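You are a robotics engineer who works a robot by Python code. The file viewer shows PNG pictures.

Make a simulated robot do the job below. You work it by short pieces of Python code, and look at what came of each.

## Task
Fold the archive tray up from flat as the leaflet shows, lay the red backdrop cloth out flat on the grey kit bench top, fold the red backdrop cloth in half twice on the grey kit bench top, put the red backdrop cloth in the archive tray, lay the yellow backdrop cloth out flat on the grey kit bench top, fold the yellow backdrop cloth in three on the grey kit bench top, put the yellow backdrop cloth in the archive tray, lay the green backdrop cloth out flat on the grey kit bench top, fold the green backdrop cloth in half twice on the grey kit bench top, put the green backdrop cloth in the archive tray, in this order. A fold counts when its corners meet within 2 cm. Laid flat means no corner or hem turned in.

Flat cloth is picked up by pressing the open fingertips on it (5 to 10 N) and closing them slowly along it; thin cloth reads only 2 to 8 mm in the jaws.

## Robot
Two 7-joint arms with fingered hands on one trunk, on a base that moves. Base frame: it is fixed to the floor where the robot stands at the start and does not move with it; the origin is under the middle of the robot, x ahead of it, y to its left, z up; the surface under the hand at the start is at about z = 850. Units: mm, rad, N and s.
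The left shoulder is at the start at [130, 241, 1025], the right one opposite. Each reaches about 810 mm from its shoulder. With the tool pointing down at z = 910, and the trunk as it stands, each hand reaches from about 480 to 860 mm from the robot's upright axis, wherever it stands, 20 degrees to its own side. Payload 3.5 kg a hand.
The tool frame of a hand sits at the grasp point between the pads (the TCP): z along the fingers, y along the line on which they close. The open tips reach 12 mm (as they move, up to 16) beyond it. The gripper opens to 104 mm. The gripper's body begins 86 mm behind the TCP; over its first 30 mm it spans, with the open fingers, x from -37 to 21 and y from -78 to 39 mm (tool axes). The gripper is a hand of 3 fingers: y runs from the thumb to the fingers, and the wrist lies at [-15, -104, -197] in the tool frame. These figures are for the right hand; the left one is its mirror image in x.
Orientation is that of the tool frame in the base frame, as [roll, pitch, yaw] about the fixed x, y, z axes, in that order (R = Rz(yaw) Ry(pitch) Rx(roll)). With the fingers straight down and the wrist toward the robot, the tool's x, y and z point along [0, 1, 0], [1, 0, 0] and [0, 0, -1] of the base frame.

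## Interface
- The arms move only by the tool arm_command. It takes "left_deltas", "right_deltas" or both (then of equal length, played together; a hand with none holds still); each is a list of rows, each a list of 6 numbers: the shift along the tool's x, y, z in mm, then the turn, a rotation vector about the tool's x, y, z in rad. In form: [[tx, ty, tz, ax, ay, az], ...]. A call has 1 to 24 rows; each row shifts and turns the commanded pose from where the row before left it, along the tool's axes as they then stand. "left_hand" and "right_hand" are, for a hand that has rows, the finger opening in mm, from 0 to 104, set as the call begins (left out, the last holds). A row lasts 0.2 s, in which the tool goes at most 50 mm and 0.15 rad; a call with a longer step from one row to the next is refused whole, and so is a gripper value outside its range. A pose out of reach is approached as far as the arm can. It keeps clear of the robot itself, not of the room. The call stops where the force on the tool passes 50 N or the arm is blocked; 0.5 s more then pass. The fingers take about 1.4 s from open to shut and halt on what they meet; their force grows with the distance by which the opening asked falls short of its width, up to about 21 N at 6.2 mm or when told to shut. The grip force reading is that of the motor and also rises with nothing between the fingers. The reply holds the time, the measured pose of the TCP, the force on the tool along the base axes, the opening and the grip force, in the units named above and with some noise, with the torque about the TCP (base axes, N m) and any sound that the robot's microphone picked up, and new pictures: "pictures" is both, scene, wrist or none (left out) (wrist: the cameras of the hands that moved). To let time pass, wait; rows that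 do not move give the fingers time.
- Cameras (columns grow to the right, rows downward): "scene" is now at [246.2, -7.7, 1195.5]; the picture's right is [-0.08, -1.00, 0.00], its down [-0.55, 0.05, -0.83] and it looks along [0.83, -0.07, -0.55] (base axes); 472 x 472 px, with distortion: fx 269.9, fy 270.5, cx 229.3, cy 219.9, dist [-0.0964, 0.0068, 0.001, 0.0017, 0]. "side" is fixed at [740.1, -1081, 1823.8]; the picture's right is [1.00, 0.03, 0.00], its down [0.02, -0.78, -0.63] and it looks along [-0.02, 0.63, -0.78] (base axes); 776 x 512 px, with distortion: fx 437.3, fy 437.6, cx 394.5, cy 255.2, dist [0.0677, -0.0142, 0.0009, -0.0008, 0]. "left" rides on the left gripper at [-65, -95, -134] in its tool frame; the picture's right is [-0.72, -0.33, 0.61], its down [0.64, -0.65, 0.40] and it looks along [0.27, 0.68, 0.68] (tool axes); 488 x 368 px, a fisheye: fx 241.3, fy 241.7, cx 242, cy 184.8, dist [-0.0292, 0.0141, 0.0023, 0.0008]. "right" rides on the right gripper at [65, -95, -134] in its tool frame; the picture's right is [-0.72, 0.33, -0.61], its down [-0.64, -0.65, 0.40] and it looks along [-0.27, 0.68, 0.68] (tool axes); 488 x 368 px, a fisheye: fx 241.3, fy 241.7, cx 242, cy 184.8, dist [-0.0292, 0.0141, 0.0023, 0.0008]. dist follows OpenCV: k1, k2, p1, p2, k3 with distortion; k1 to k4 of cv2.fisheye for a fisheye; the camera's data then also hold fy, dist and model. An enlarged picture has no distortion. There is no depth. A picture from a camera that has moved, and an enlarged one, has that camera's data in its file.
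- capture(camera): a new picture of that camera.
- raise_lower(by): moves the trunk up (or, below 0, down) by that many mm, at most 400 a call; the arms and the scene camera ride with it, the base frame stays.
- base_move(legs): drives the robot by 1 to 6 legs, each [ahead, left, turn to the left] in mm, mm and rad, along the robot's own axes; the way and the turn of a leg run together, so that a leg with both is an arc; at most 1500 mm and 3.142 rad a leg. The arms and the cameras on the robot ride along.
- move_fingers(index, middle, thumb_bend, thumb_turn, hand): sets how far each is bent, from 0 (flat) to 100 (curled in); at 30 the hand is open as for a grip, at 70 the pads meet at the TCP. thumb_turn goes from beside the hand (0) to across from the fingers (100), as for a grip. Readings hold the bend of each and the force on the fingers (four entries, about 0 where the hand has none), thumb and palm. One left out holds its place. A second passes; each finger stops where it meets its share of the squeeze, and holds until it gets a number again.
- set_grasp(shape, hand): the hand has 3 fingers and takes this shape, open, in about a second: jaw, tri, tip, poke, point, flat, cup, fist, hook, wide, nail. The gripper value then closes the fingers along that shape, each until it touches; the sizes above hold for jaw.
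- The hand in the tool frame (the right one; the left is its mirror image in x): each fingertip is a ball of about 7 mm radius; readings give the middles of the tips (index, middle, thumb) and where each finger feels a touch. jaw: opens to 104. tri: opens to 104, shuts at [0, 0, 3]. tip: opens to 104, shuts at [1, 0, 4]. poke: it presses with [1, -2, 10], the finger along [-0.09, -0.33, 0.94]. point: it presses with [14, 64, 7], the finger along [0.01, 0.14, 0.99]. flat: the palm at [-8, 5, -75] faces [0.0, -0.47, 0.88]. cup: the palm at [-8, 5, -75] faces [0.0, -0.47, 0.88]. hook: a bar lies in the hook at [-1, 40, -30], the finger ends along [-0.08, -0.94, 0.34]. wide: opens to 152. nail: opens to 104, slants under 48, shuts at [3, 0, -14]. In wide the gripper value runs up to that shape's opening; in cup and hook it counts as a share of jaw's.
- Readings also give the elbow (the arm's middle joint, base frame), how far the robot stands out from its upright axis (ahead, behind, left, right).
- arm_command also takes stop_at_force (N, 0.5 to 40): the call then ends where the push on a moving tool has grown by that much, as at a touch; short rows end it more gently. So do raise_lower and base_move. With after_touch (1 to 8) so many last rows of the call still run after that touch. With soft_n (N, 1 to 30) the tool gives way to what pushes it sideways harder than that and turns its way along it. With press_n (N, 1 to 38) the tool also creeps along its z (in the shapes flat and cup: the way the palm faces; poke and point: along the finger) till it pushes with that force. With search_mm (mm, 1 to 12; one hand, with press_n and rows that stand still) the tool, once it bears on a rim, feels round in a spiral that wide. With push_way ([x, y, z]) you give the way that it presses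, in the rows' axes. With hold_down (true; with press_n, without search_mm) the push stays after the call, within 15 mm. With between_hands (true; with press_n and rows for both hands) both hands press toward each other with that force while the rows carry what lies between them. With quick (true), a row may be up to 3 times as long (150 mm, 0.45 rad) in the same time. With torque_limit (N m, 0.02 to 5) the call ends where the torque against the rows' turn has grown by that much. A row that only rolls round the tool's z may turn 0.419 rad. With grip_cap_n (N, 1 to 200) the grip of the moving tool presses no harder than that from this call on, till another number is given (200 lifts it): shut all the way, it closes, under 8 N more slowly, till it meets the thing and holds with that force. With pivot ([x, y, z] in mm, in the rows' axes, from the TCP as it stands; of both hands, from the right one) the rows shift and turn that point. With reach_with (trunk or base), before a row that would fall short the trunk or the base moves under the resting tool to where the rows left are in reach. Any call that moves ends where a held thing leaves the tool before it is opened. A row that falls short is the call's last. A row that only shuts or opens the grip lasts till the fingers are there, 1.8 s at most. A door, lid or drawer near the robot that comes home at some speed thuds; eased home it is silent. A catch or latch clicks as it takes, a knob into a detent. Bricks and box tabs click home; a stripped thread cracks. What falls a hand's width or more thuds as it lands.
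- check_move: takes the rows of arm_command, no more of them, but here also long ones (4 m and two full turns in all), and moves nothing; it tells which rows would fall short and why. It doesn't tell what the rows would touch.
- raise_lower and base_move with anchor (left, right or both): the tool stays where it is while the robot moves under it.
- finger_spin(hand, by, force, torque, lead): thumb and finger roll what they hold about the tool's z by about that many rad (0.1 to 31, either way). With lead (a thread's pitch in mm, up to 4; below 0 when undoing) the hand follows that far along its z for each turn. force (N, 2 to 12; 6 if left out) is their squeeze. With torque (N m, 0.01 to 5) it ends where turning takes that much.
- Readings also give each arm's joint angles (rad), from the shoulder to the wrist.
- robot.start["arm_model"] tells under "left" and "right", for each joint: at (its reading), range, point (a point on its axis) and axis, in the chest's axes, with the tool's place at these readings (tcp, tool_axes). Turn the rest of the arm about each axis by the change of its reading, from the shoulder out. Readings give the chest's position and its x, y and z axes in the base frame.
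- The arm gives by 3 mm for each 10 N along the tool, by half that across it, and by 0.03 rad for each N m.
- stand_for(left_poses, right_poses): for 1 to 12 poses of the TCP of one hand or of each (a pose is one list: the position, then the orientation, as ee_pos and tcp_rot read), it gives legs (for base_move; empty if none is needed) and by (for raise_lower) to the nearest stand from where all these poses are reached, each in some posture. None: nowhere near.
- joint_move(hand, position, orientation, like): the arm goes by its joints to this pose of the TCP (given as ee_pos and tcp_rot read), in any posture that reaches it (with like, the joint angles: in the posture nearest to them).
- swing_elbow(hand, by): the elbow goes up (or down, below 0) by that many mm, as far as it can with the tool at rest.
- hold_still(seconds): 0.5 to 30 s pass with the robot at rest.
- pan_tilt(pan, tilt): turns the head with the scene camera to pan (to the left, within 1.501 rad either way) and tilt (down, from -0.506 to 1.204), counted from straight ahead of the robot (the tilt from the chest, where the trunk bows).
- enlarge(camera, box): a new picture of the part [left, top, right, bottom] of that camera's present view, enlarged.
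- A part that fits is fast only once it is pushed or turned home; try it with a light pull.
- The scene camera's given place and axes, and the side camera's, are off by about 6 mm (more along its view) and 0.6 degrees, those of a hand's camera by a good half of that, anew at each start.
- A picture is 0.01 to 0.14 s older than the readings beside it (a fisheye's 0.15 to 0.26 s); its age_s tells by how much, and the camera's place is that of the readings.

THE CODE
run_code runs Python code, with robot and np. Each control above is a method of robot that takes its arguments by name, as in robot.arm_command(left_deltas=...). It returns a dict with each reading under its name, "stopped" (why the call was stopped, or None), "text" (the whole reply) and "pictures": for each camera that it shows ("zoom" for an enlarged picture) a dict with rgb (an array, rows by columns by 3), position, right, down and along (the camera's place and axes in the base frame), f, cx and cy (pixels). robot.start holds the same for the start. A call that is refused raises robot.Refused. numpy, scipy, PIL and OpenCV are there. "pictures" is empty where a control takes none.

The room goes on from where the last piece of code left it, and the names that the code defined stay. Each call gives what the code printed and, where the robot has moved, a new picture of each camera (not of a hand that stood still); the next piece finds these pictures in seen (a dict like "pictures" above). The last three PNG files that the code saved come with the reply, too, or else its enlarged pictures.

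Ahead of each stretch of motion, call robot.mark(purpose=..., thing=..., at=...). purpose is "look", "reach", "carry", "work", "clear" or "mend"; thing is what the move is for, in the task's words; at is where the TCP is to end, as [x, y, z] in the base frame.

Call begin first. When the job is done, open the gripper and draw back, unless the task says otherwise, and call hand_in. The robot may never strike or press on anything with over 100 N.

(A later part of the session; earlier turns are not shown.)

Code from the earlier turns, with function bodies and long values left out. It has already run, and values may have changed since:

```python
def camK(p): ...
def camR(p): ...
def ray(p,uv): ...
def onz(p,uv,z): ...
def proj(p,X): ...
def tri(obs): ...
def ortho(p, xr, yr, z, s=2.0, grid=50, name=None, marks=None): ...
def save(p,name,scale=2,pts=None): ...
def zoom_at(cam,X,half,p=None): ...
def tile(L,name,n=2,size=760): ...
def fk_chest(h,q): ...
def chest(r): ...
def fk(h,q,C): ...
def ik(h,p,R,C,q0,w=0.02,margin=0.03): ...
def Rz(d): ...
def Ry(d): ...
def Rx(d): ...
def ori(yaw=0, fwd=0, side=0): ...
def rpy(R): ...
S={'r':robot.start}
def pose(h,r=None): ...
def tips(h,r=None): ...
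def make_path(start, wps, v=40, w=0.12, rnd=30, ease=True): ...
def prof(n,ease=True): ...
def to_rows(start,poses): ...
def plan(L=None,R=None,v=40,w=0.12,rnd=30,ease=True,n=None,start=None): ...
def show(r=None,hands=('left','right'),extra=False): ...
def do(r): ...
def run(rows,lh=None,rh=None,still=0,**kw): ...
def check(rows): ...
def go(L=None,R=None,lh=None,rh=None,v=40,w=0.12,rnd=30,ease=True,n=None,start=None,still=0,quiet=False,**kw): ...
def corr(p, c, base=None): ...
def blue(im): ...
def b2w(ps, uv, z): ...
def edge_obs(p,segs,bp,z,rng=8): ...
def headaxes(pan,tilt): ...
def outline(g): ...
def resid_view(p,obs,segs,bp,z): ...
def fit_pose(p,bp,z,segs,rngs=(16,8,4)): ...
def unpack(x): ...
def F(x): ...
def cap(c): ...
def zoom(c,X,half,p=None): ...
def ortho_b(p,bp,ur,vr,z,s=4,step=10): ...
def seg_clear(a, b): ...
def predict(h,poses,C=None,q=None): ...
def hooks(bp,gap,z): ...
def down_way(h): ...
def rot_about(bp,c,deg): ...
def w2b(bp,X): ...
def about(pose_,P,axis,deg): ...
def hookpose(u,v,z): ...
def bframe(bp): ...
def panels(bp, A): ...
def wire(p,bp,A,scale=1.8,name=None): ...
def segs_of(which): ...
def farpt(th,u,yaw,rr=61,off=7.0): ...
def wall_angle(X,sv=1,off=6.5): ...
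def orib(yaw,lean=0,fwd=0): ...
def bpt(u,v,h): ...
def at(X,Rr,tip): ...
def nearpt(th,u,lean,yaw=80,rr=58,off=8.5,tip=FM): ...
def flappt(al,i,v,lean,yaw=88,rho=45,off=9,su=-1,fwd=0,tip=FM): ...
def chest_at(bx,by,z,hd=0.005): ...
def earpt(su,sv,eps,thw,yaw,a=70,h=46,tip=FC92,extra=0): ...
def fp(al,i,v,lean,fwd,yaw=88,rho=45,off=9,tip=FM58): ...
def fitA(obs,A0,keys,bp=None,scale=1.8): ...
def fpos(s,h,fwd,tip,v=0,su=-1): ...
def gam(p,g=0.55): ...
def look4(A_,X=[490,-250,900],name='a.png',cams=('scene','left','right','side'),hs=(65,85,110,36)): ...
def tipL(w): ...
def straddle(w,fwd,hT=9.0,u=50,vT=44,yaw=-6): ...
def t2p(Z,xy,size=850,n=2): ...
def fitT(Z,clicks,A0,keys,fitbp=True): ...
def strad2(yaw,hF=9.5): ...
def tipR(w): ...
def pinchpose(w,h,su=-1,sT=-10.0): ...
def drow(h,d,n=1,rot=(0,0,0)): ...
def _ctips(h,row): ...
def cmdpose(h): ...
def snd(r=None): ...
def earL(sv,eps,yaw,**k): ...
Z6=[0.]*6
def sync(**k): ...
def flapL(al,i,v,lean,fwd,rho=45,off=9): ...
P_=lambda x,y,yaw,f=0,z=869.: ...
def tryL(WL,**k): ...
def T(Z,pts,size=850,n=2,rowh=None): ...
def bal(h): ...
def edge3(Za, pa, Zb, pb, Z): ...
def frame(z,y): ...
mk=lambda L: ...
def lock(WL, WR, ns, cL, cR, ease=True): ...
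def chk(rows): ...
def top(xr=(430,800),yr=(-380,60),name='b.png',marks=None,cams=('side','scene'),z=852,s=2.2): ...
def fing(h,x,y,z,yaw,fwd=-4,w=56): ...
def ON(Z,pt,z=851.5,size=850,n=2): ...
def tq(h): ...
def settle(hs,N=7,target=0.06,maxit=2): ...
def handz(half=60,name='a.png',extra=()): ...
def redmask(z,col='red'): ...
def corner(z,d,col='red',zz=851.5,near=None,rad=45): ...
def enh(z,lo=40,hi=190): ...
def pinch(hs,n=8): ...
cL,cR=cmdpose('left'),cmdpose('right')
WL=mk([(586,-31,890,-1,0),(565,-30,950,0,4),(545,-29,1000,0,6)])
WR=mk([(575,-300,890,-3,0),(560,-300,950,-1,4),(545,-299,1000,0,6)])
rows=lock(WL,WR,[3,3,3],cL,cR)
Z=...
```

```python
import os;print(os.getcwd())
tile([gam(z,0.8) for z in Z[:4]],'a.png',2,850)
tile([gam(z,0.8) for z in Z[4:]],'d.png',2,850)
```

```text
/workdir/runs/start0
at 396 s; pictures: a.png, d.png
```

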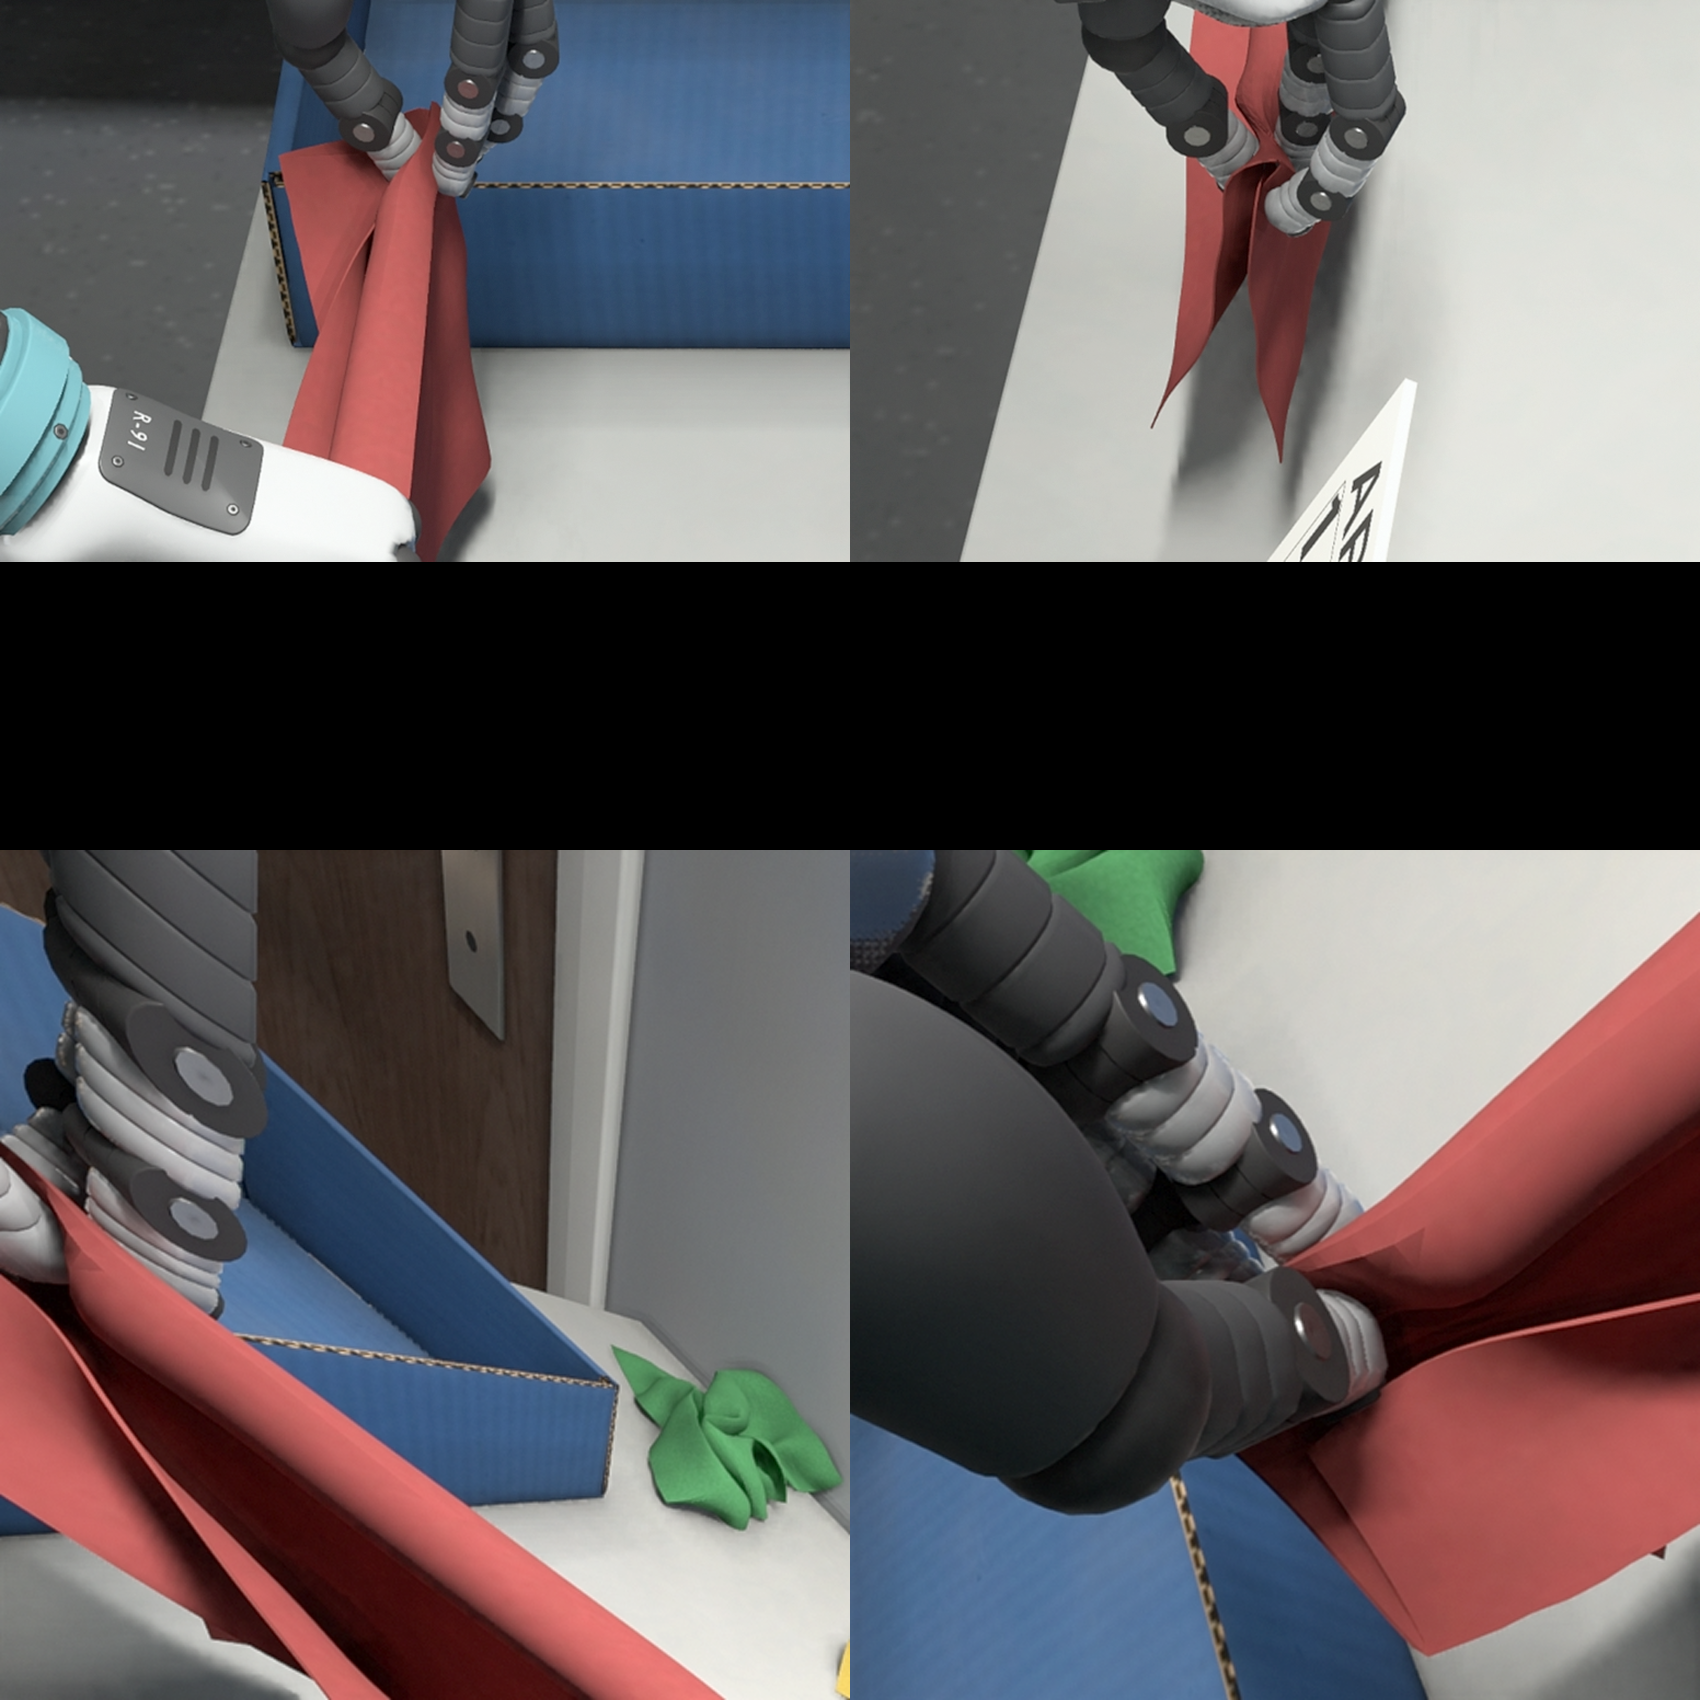

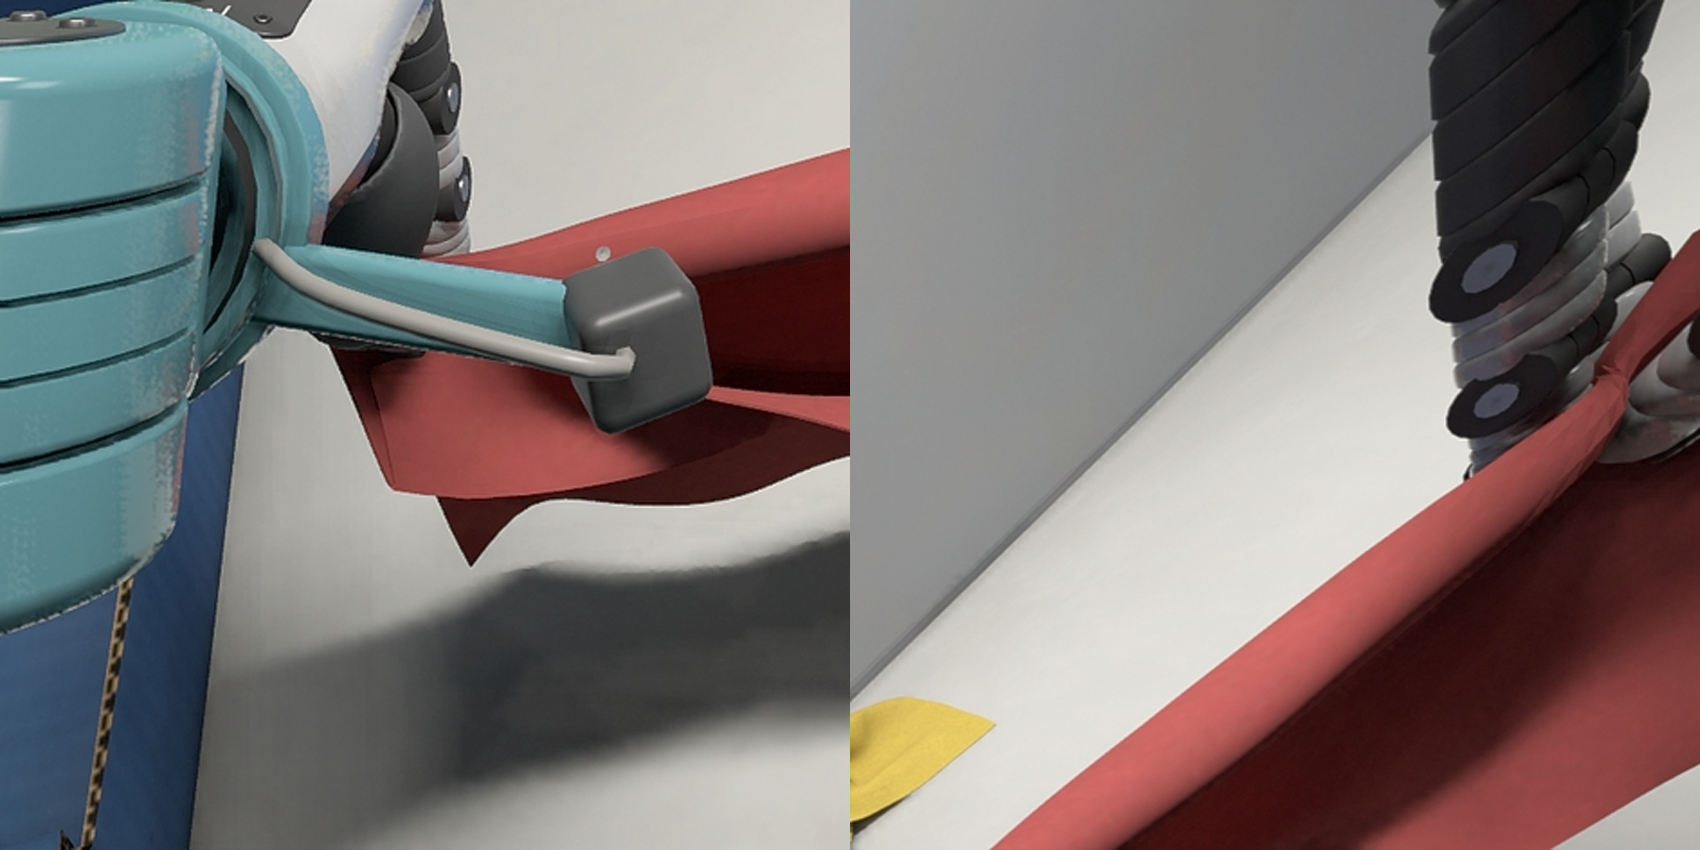

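```python
T(Z,[(470,566+1700),(210,1637),(1663,1556)])
T(Z,[(490,470),(470,566+1700)])
T(Z,[(279,155),(393,489+1700),(1430,1655)])
Z2=[zoom('side',(535,-300,930),30),zoom('scene',(535,-300,930),50),zoom('right',(535,-320,900),60),zoom('left',(535,-300,900),60)]
tile([gam(z,0.8) for z in Z2],'a.png',2,850)
```

```text
[534.6 -21.3 877.6] [0.6 1.8 1.2] [[548.0, -15.8], [547.5, 2.5], [544.1, -13.3]]
[544.8 -17.5 854.4] [1.5 1.5] [[543.3, -15.5], [548.0, -15.8]]
[490.5 -29.7 996.2] [0.5 0.6 0.9] [[447.1, 154.6], [574.7, 6.2], [553.5, 46.5]]
at 396 s; pictures: a.png
```

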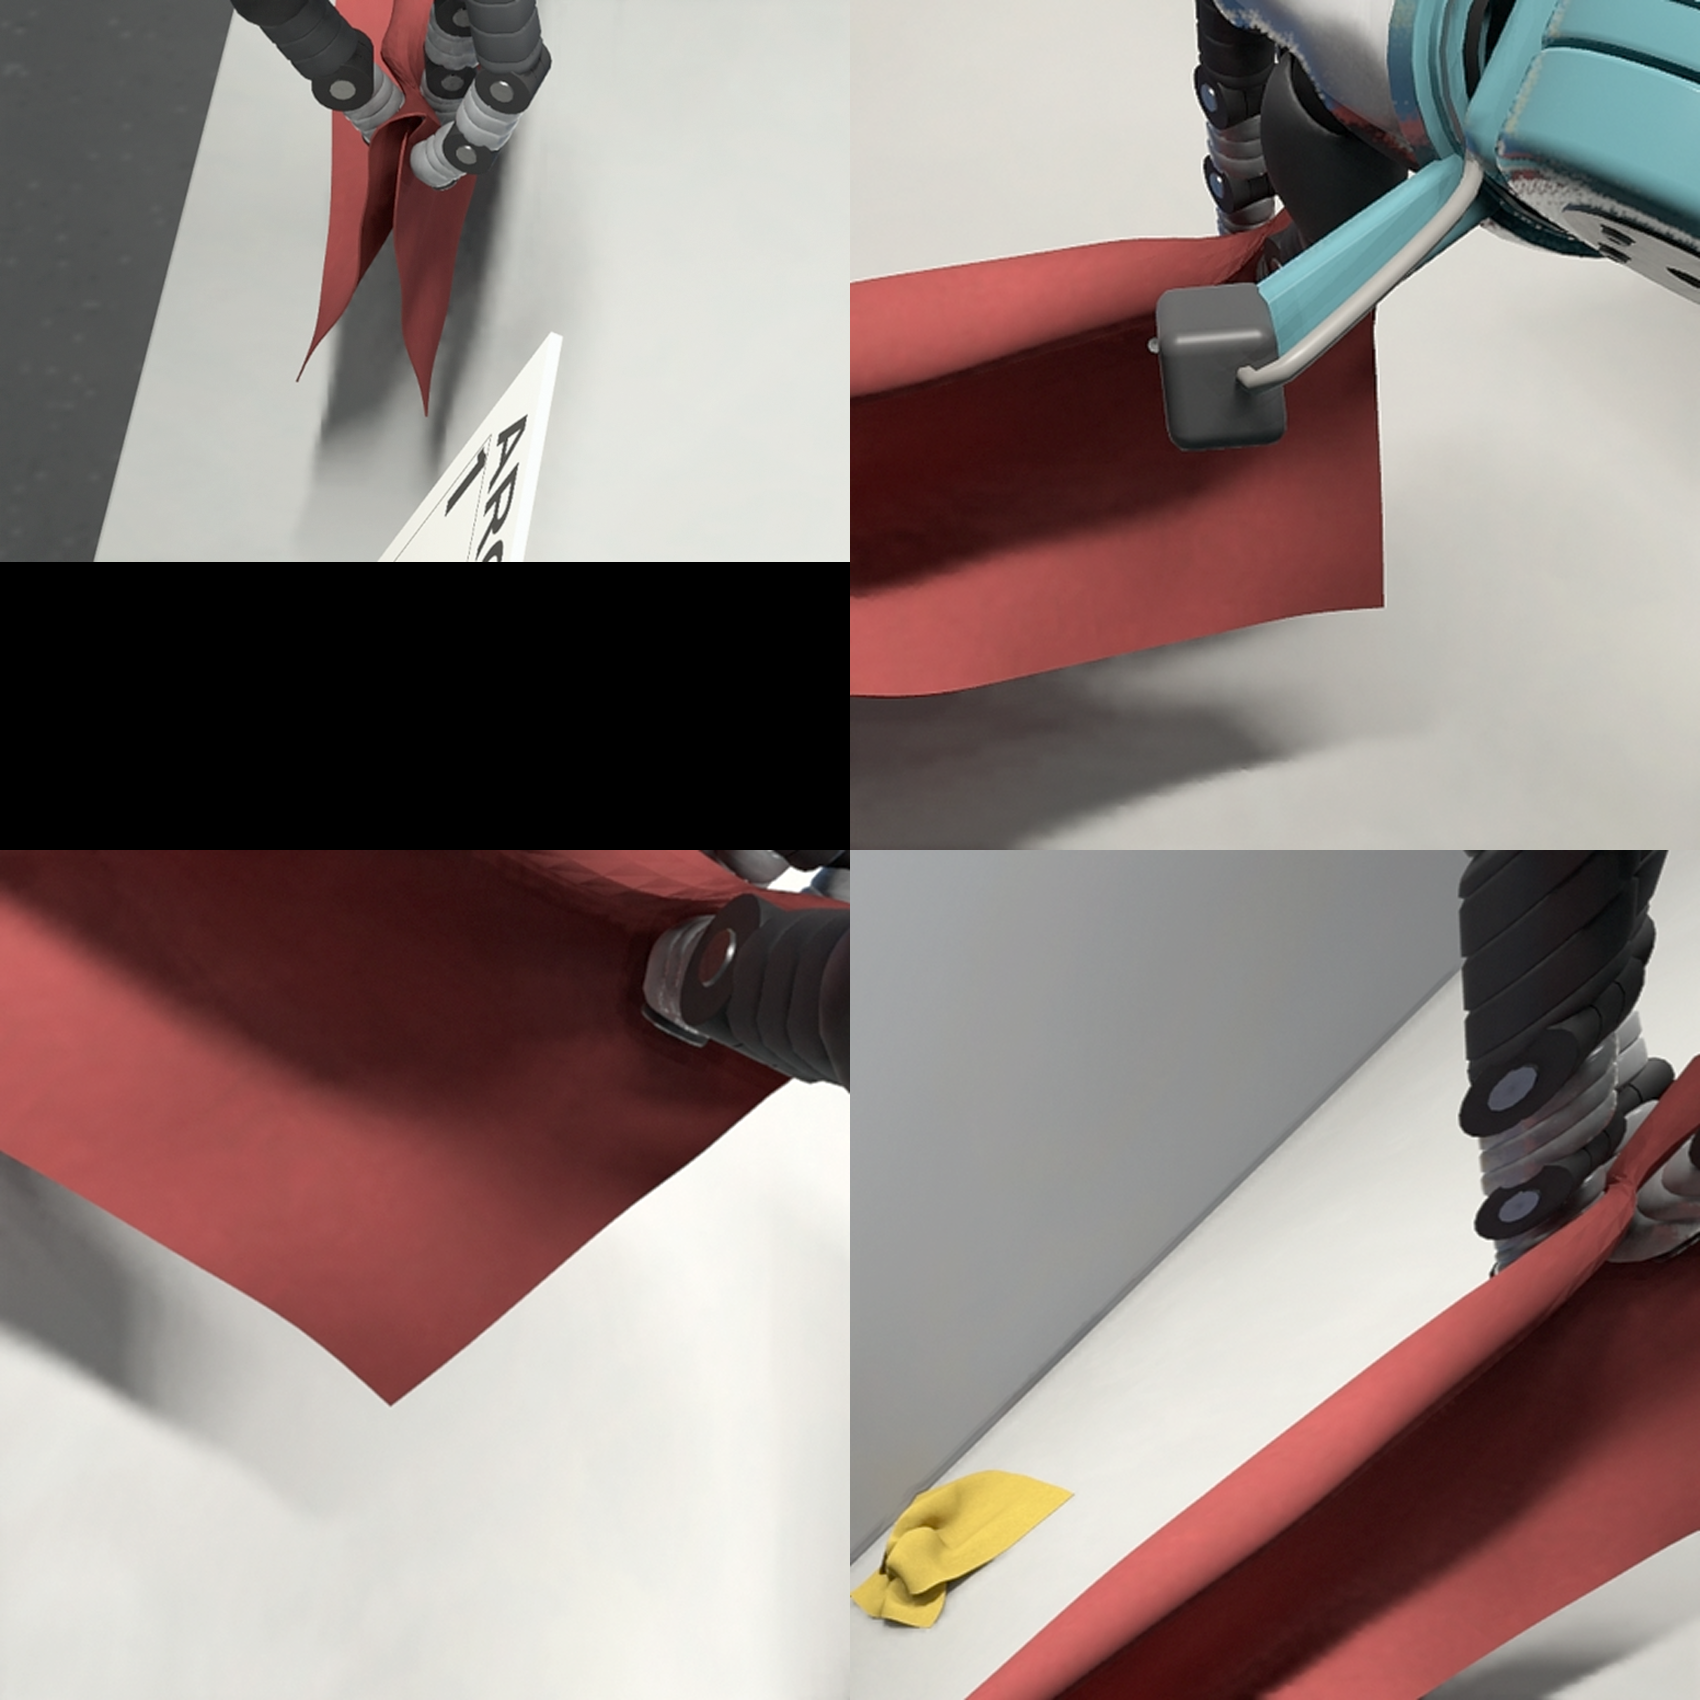

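```python
X=T(Z2,[(297,381),(1384,606),(390,1405)])
for zz in (880,890,900): ON(Z2,(426,416),zz)
for zz in (990,1000,1010): ON(Z2,(415,116),zz);ON(Z2,(437,124),zz)
Z3=[zoom('side',(540,-305,1000),10),zoom('side',(540,-25,1000),10),zoom('left',pose('left')[0]+[-12,0,-8],35),zoom('right',pose('left')[0]+[-12,0,-8],30)]
tile([gam(z,0.6) for z in Z3],'a.png',2,850)
```

```text
[ 494.9 -317.6  905.2] [0.2 0.8 0.9] [[480.2, -272.7], [520.2, -335.6], [510.8, -338.9]]
[ 528.3 -309.2  880. ]
[ 530.5 -317.4  890. ]
[ 532.8 -325.5  900. ]
[ 536.5 -290.8  990. ]
[ 543.  -293.7  990. ]
[ 538.9 -300.2 1000. ]
[ 545.4 -303.1 1000. ]
[ 541.4 -309.7 1010. ]
[ 547.8 -312.5 1010. ]
at 396 s; pictures: a.png
```

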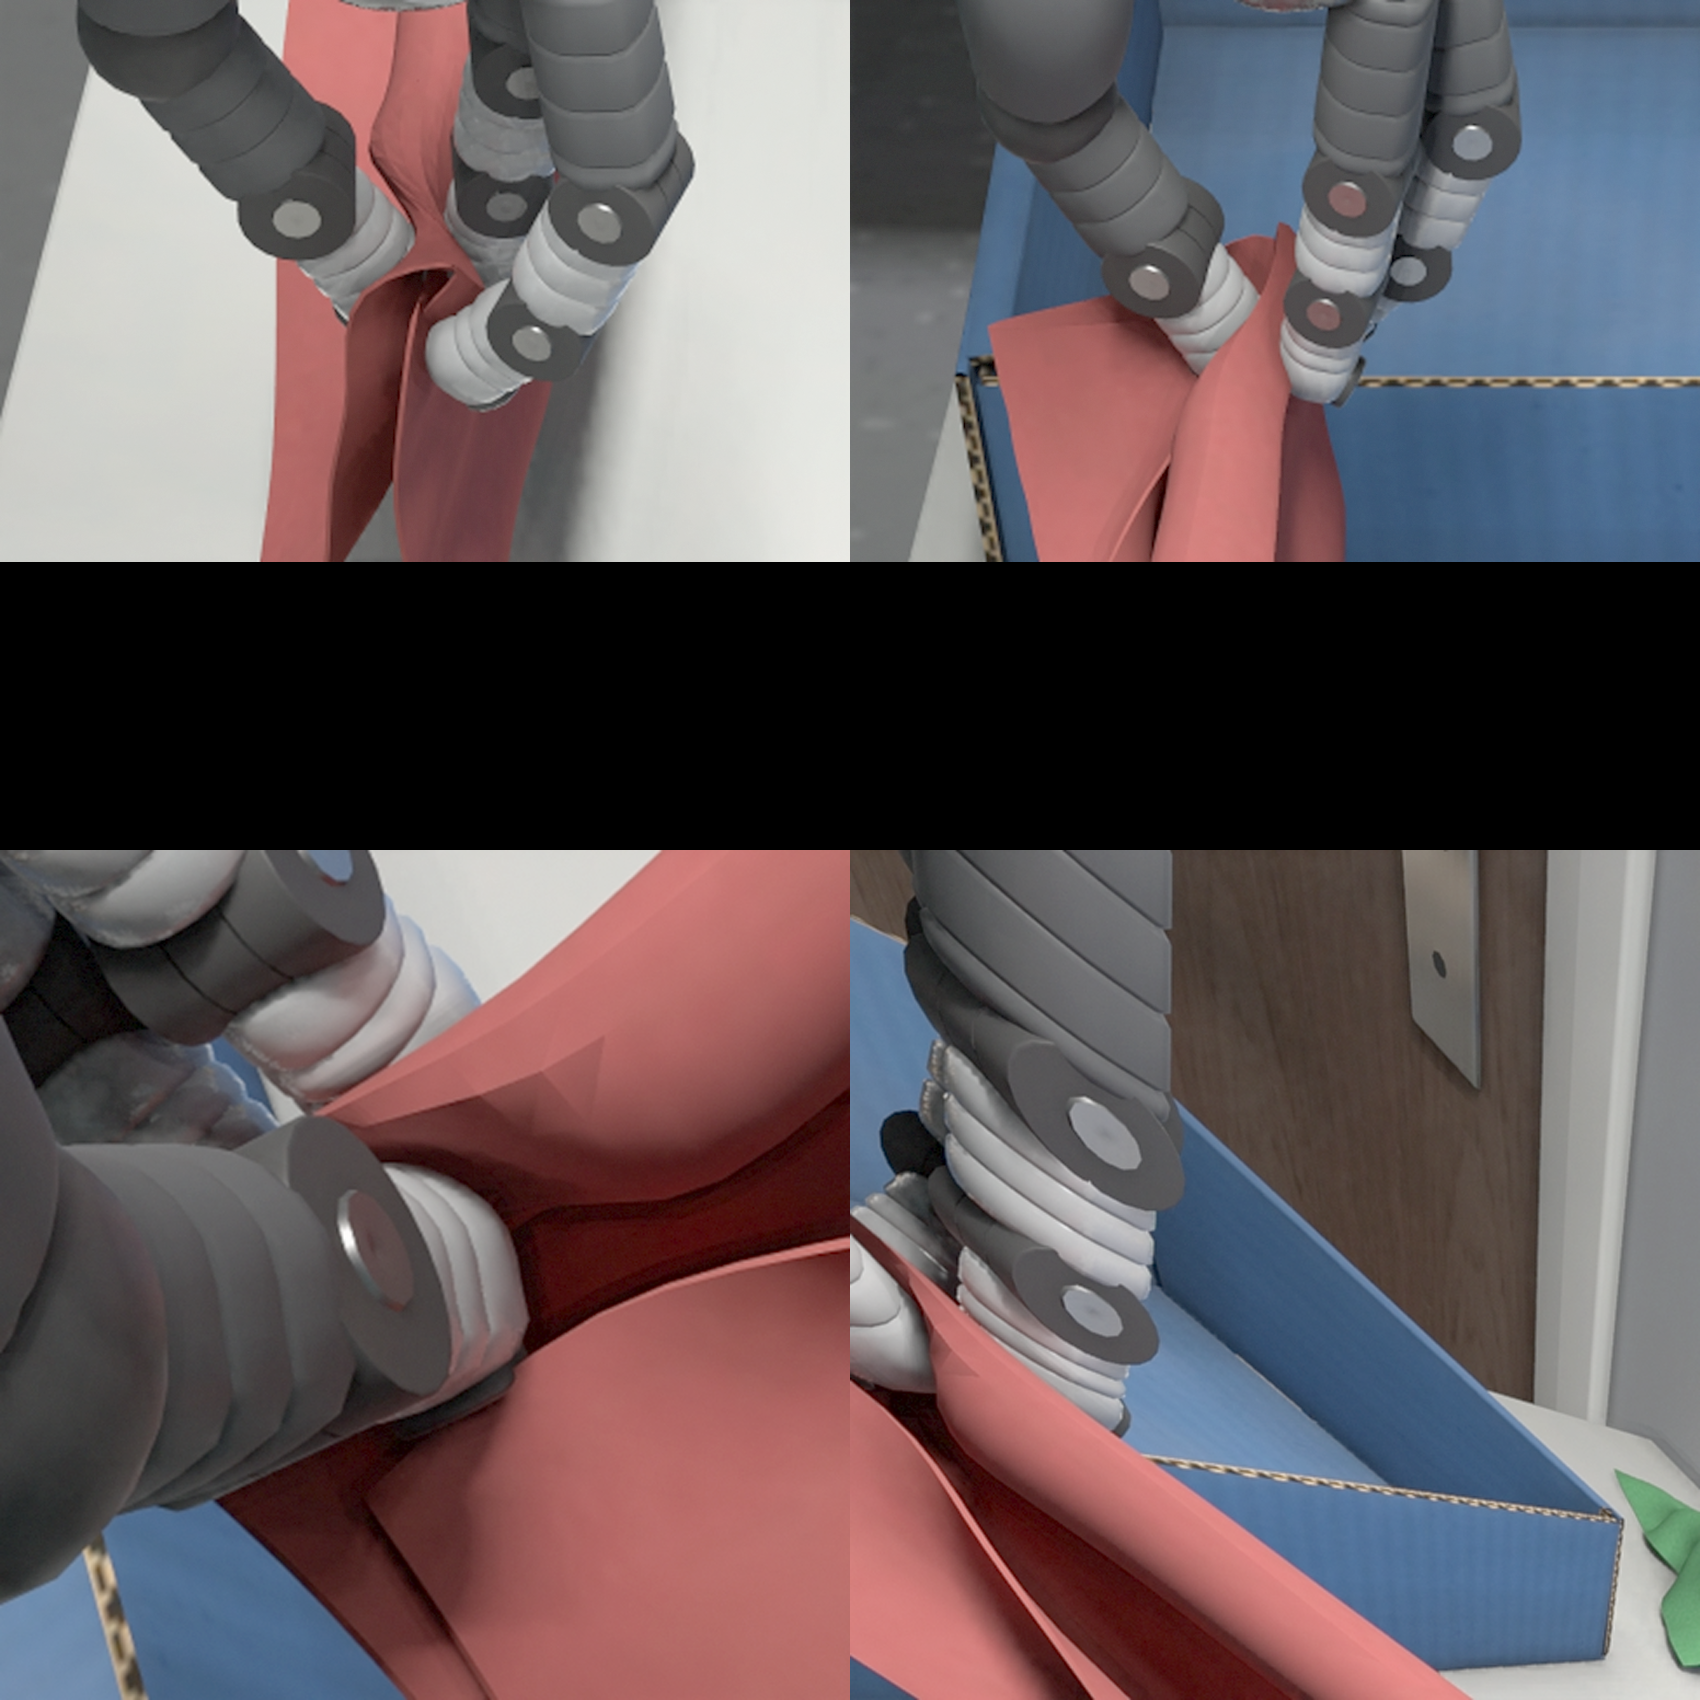

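```python
for h,yaw in (('left',-90),('right',90)):
    for x in (520,580,660):
        print('---',h,x)
        predict(h,mk([(x,-160,900,yaw/2,0),(x,-160,863,yaw,0),(x,-160,1010,yaw,0),(x,-60,880,yaw,0)]))
```

```text
--- left 520
left [ 520. -160.  900.] err 0.0 0.0 q [1.51, 0.28, -1.95, 1.81, 0.68, -0.83, 1.16] elbow [ 436.5  182.4 1204.1] wrist [ 456.8  -75.4 1097.2] leaflet 317
left [ 520. -160.  863.] err 0.1 0.001 q [1.23, 0.3, -1.64, 1.45, 1.5, -0.75, -0.54] elbow [ 413.5  185.3 1134.5] wrist [ 535.   -55.6 1060.3] leaflet 319
left [ 520. -160. 1010.] err 0.0 0.0 q [1.49, 0.36, -1.52, 1.67, 1.61, -0.96, -0.34] elbow [ 432.3  204.6 1211.1] wrist [ 535.2  -55.5 1207.2] leaflet 316
left [520. -60. 880.] err 0.0 0.0 q [1.24, 0.6, -1.6, 1.64, 1.6, -0.79, -0.69] elbow [ 386.4  269.7 1150.7] wrist [ 535.1   44.5 1077.2] leaflet 417
--- left 580
left [ 580. -160.  900.] err 0.0 0.0 q [1.5, 0.25, -1.91, 1.57, 0.87, -0.71, 0.92] elbow [ 438.5  171.2 1203.7] wrist [ 516.7  -75.4 1097.2] leaflet 326
left [ 580. -160.  863.] err 0.1 0.001 q [1.18, 0.18, -1.47, 1.11, 1.61, -0.89, -0.83] elbow [ 414.7  148.5 1124.5] wrist [ 595.   -55.6 1060.3] leaflet 331
left [ 580. -160. 1010.] err 0.0 0.0 q [1.43, 0.26, -1.4, 1.36, 1.67, -1.07, -0.58] elbow [ 436.5  174.7 1196.8] wrist [ 595.2  -55.5 1207.2] leaflet 316
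left [580. -60. 880.] err 0.0 0.0 q [1.18, 0.47, -1.42, 1.33, 1.68, -0.95, -0.91] elbow [ 397.3  233.9 1134.4] wrist [ 595.1   44.5 1077.2] leaflet 425
--- left 660
left [ 660. -160.  900.] err 0.1 0.001 q [1.37, 0.15, -1.68, 1.14, 1.14, -0.7, 0.37] elbow [ 434.1  139.8 1171.4] wrist [ 596.6  -75.4 1097.2] leaflet 350
left [ 660. -160.  863.] err 5.5 0.028 q [1.25, -0.22, -1.17, 0.21, 1.68, -1.06, -1.41] elbow [ 414.8   32.8 1156. ] wrist [ 663.9  -53.1 1062.1] leaflet 358
left [ 660. -160. 1010.] err 0.0 0.0 q [1.43, -0.0, -1.2, 0.73, 1.66, -1.25, -0.97] elbow [ 440.7   96.8 1200.4] wrist [ 675.2  -55.5 1207.2] leaflet 330
left [660. -60. 880.] err 0.0 0.0 q [1.2, 0.16, -1.18, 0.67, 1.68, -1.16, -1.29] elbow [ 420.9  144.8 1136.9] wrist [ 675.1   44.5 1077.2] leaflet 446
--- right 520
right [ 520. -160.  900.] err 0.0 0.0 q [0.64, 0.46, -0.92, 1.97, 0.57, -1.27, 0.28] elbow [ 308.4 -472.1 1030.1] wrist [ 456.8 -244.5 1097.2] leaflet 201
right [ 520. -160.  863.] err 0.0 0.0 q [0.72, 0.4, -0.88, 1.6, 1.17, -1.26, -0.79] elbow [ 330.4 -454.1 1038.6] wrist [ 535.  -264.4 1060.3] leaflet 166
right [ 520. -160. 1010.] err 0.0 0.0 q [0.94, 0.42, -0.79, 1.81, 1.31, -1.51, -0.51] elbow [ 374.7 -460.6 1088.4] wrist [ 535.  -264.4 1207.2] leaflet 181
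right [520. -60. 880.] err 0.0 0.0 q [0.82, 0.16, -0.99, 1.46, 1.07, -1.23, -0.64] elbow [ 361.1 -381.5 1046.8] wrist [ 535.  -164.4 1077.3] leaflet 202
--- right 580
right [ 580. -160.  900.] err 0.0 0.0 q [0.73, 0.38, -0.86, 1.73, 0.66, -1.22, 0.13] elbow [ 334.1 -448.4 1039.2] wrist [ 516.7 -244.5 1097.2] leaflet 183
right [ 580. -160.  863.] err 0.0 0.0 q [0.82, 0.26, -0.8, 1.28, 1.19, -1.3, -0.98] elbow [ 359.8 -415.8 1052. ] wrist [ 595.  -264.4 1060.3] leaflet 158
right [ 580. -160. 1010.] err 0.0 0.0 q [1.01, 0.3, -0.73, 1.52, 1.29, -1.55, -0.7] elbow [ 394.8 -427.9 1100.2] wrist [ 595.  -264.4 1207.2] leaflet 172
right [580. -60. 880.] err 0.0 0.0 q [0.92, 0.04, -0.89, 1.13, 1.11, -1.24, -0.86] elbow [ 381.9 -345.6 1069. ] wrist [ 595.  -164.4 1077.3] leaflet 214
--- right 660
right [ 660. -160.  900.] err 0.0 0.0 q [0.86, 0.23, -0.78, 1.33, 0.74, -1.14, -0.11] elbow [ 370.4 -405.  1060.6] wrist [ 596.7 -244.5 1097.2] leaflet 172
right [ 660. -160.  863.] err 0.1 0.001 q [1.07, 0.0, -0.62, 0.58, 1.14, -1.3, -1.36] elbow [ 410.4 -340.3 1111.4] wrist [ 674.8 -264.4 1060.4] leaflet 178
right [ 660. -160. 1010.] err 0.0 0.0 q [1.17, 0.09, -0.6, 0.98, 1.17, -1.58, -1.02] elbow [ 424.5 -368.7 1139.2] wrist [ 675.1 -264.4 1207.3] leaflet 178
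right [660. -60. 880.] err 4.2 0.022 q [1.24, -0.27, -0.64, 0.21, 1.14, -1.13, -1.38] elbow [ 416.7 -259.1 1164.4] wrist [ 666.4 -166.6 1078.5] leaflet 268
at 396 s; pictures: none, as the robot has not moved
```

```python
cL,cR=cmdpose('left'),cmdpose('right')
WL=mk([(510,-28,1000,0,28)])
WR=mk([(505,-300,1000,0,12)])
rows=lock(WL,WR,[4],cL,cR)
if chk(rows):
    run(rows)
    show(S['r'])
    Z=[zoom('side',(505,-160,930),70),zoom('scene',(505,-160,930),130),zoom('right',(505,-30,960),70),zoom('left',pose('left')[0],90)]
    tile([gam(z,0.8) for z in Z],'a.png',2,850)
```

```text
4 rows [(np.float64(8.9), np.float64(0.096)), (np.float64(9.9), np.float64(0.026))] every row is in reach
left fingertips at the last pose, as now bent (base frame): [[510.0, -35.0, 997.0], [512.0, -17.0, 997.0], [497.0, -29.0, 990.0]]
right fingertips at the last pose, as now bent (base frame): [[506.0, -293.0, 997.0], [507.0, -313.0, 996.0], [492.0, -299.0, 995.0]]
t 397.6 stopped: None base [95.4, -116.8, 0.001]
  left [ 509.8  -29.2 1001.4] z [ 0.5 -0.  -0.9] y [0.9 0.  0.5] F [-0.1, -1.0, 0.1] w 0.0 g 20.8 ff [0.0, 0.0, 0.1, 0.1, 0.0, 0.1]
  right [ 504.9 -299.1 1000.2] z [ 0.2  0.  -1. ] y [ 1.  -0.   0.2] F [-0.8, 1.1, 0.9] w 0.2 g 21.0 ff [0.1, 0.0, 0.0, 0.0, 0.1, 0.0]
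   left joints allow a turn about the tool's z of : [1.571, -0.175]
   right joints allow a turn about the tool's z of : [0.873, -4.712]
at 399 s; pictures: scene, right, left, side, a.png
```

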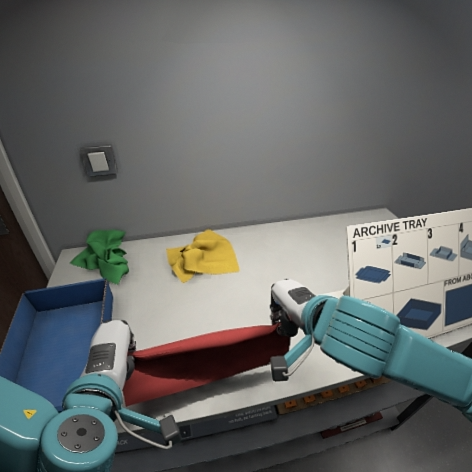

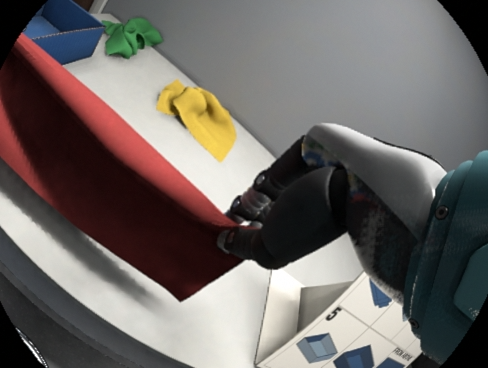

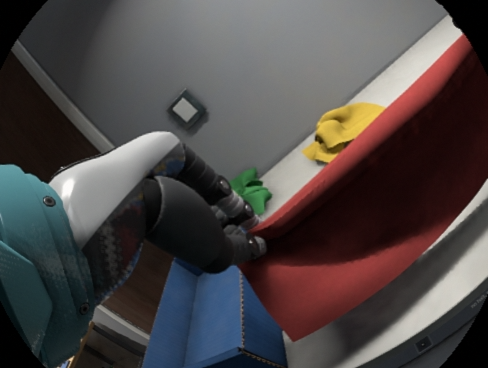

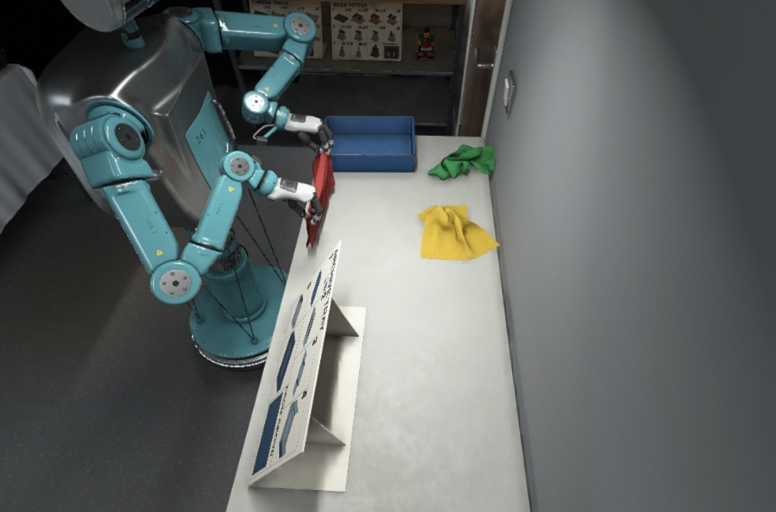

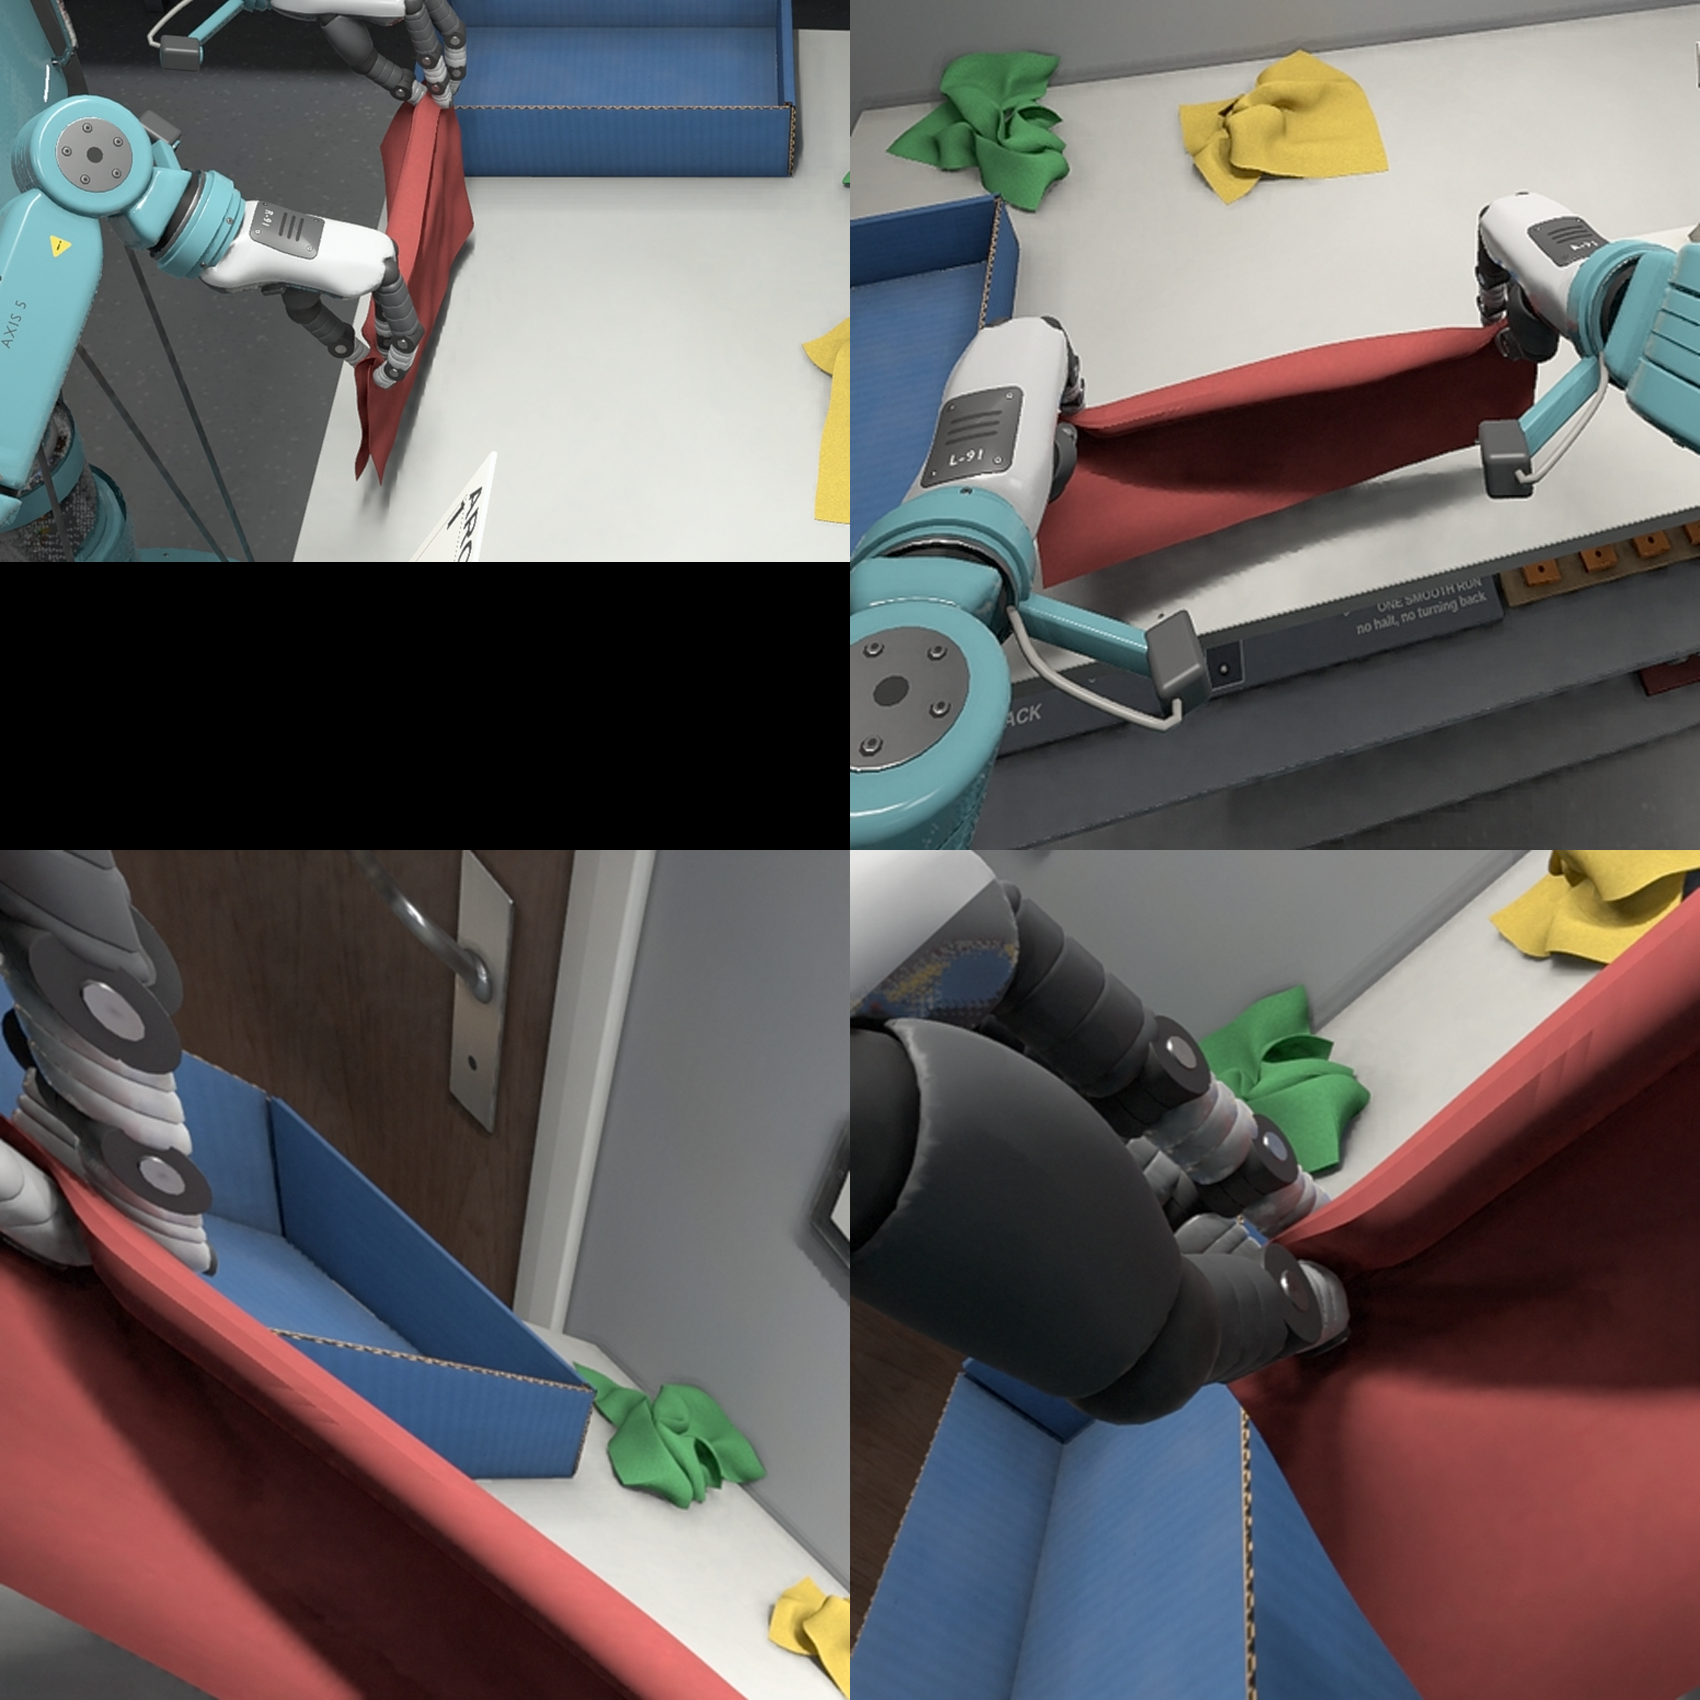

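```python
cL,cR=cmdpose('left'),cmdpose('right')
WL=mk([(498,-30,992,0,8),(520,-30,965,0,-2),(555,-30,932,0,-7),(592,-30,897,0,-9),(618,-30,874,0,-9)])
WR=mk([(498,-300,988,0,4),(518,-300,958,0,-3),(550,-300,926,0,-7),(588,-300,895,0,-9),(615,-300,874,0,-9)])
rows=lock(WL,WR,[3,2,2,2,3],cL,cR)
if chk(rows):
    robot.mark(purpose='work',thing='red backdrop cloth (first fold)',at=[618,-30,874])
    run(rows)
    show(S['r'],extra=True)
    Z=[zoom('side',(570,-160,860),60),zoom('scene',(570,-160,860),100),zoom('left',(570,-40,860),130),zoom('right',(570,-290,860),130)]
    tile([gam(z,0.8) for z in Z],'a.png',2,850)
```

```text
12 rows [(np.float64(27.6), np.float64(0.128)), (np.float64(26.4), np.float64(0.063))] every row is in reach
left fingertips at the last pose, as now bent (base frame): [[617.0, -36.0, 872.0], [617.0, -18.0, 869.0], [602.0, -30.0, 874.0]]
right fingertips at the last pose, as now bent (base frame): [[615.0, -293.0, 871.0], [615.0, -313.0, 870.0], [601.0, -299.0, 874.0]]
t 402.1 stopped: None base [95.3, -116.8, 0.001]
  left [618.9 -30.4 873.7] z [-0.2 -0.  -1. ] y [ 1.   0.  -0.2] F [0.2, -1.4, -0.4] w 0.0 g 21.2 ff [0.0, 0.1, 0.0, 0.0, 0.0, 0.1]
    q [1.403, 0.405, -1.794, 1.527, 0.831, -1.103, 1.386] elbow [419.2, 217.0, 1180.2] tips [[616.6, -37.0, 871.5], [618.2, -18.4, 869.5], [603.0, -30.7, 873.0]]
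  right [ 616.3 -300.1  873.5] z [-0.1 -0.  -1. ] y [ 1.   0.  -0.1] F [-0.1, 0.3, 0.9] w 0.2 g 21.4 ff [0.0, 0.0, 0.0, 0.1, 0.0, 0.0]
    q [0.681, 0.468, -0.719, 1.651, 0.421, -1.428, 0.682] elbow [319.6, -476.6, 1041.5] tips [[615.8, -293.2, 870.3], [616.5, -312.6, 869.5], [602.5, -298.9, 872.9]]
   left joints allow a turn about the tool's z of : [0.698, -1.396]
   right joints allow a turn about the tool's z of : [1.222, -1.745]
at 402 s; pictures: scene, right, left, side, a.png
```

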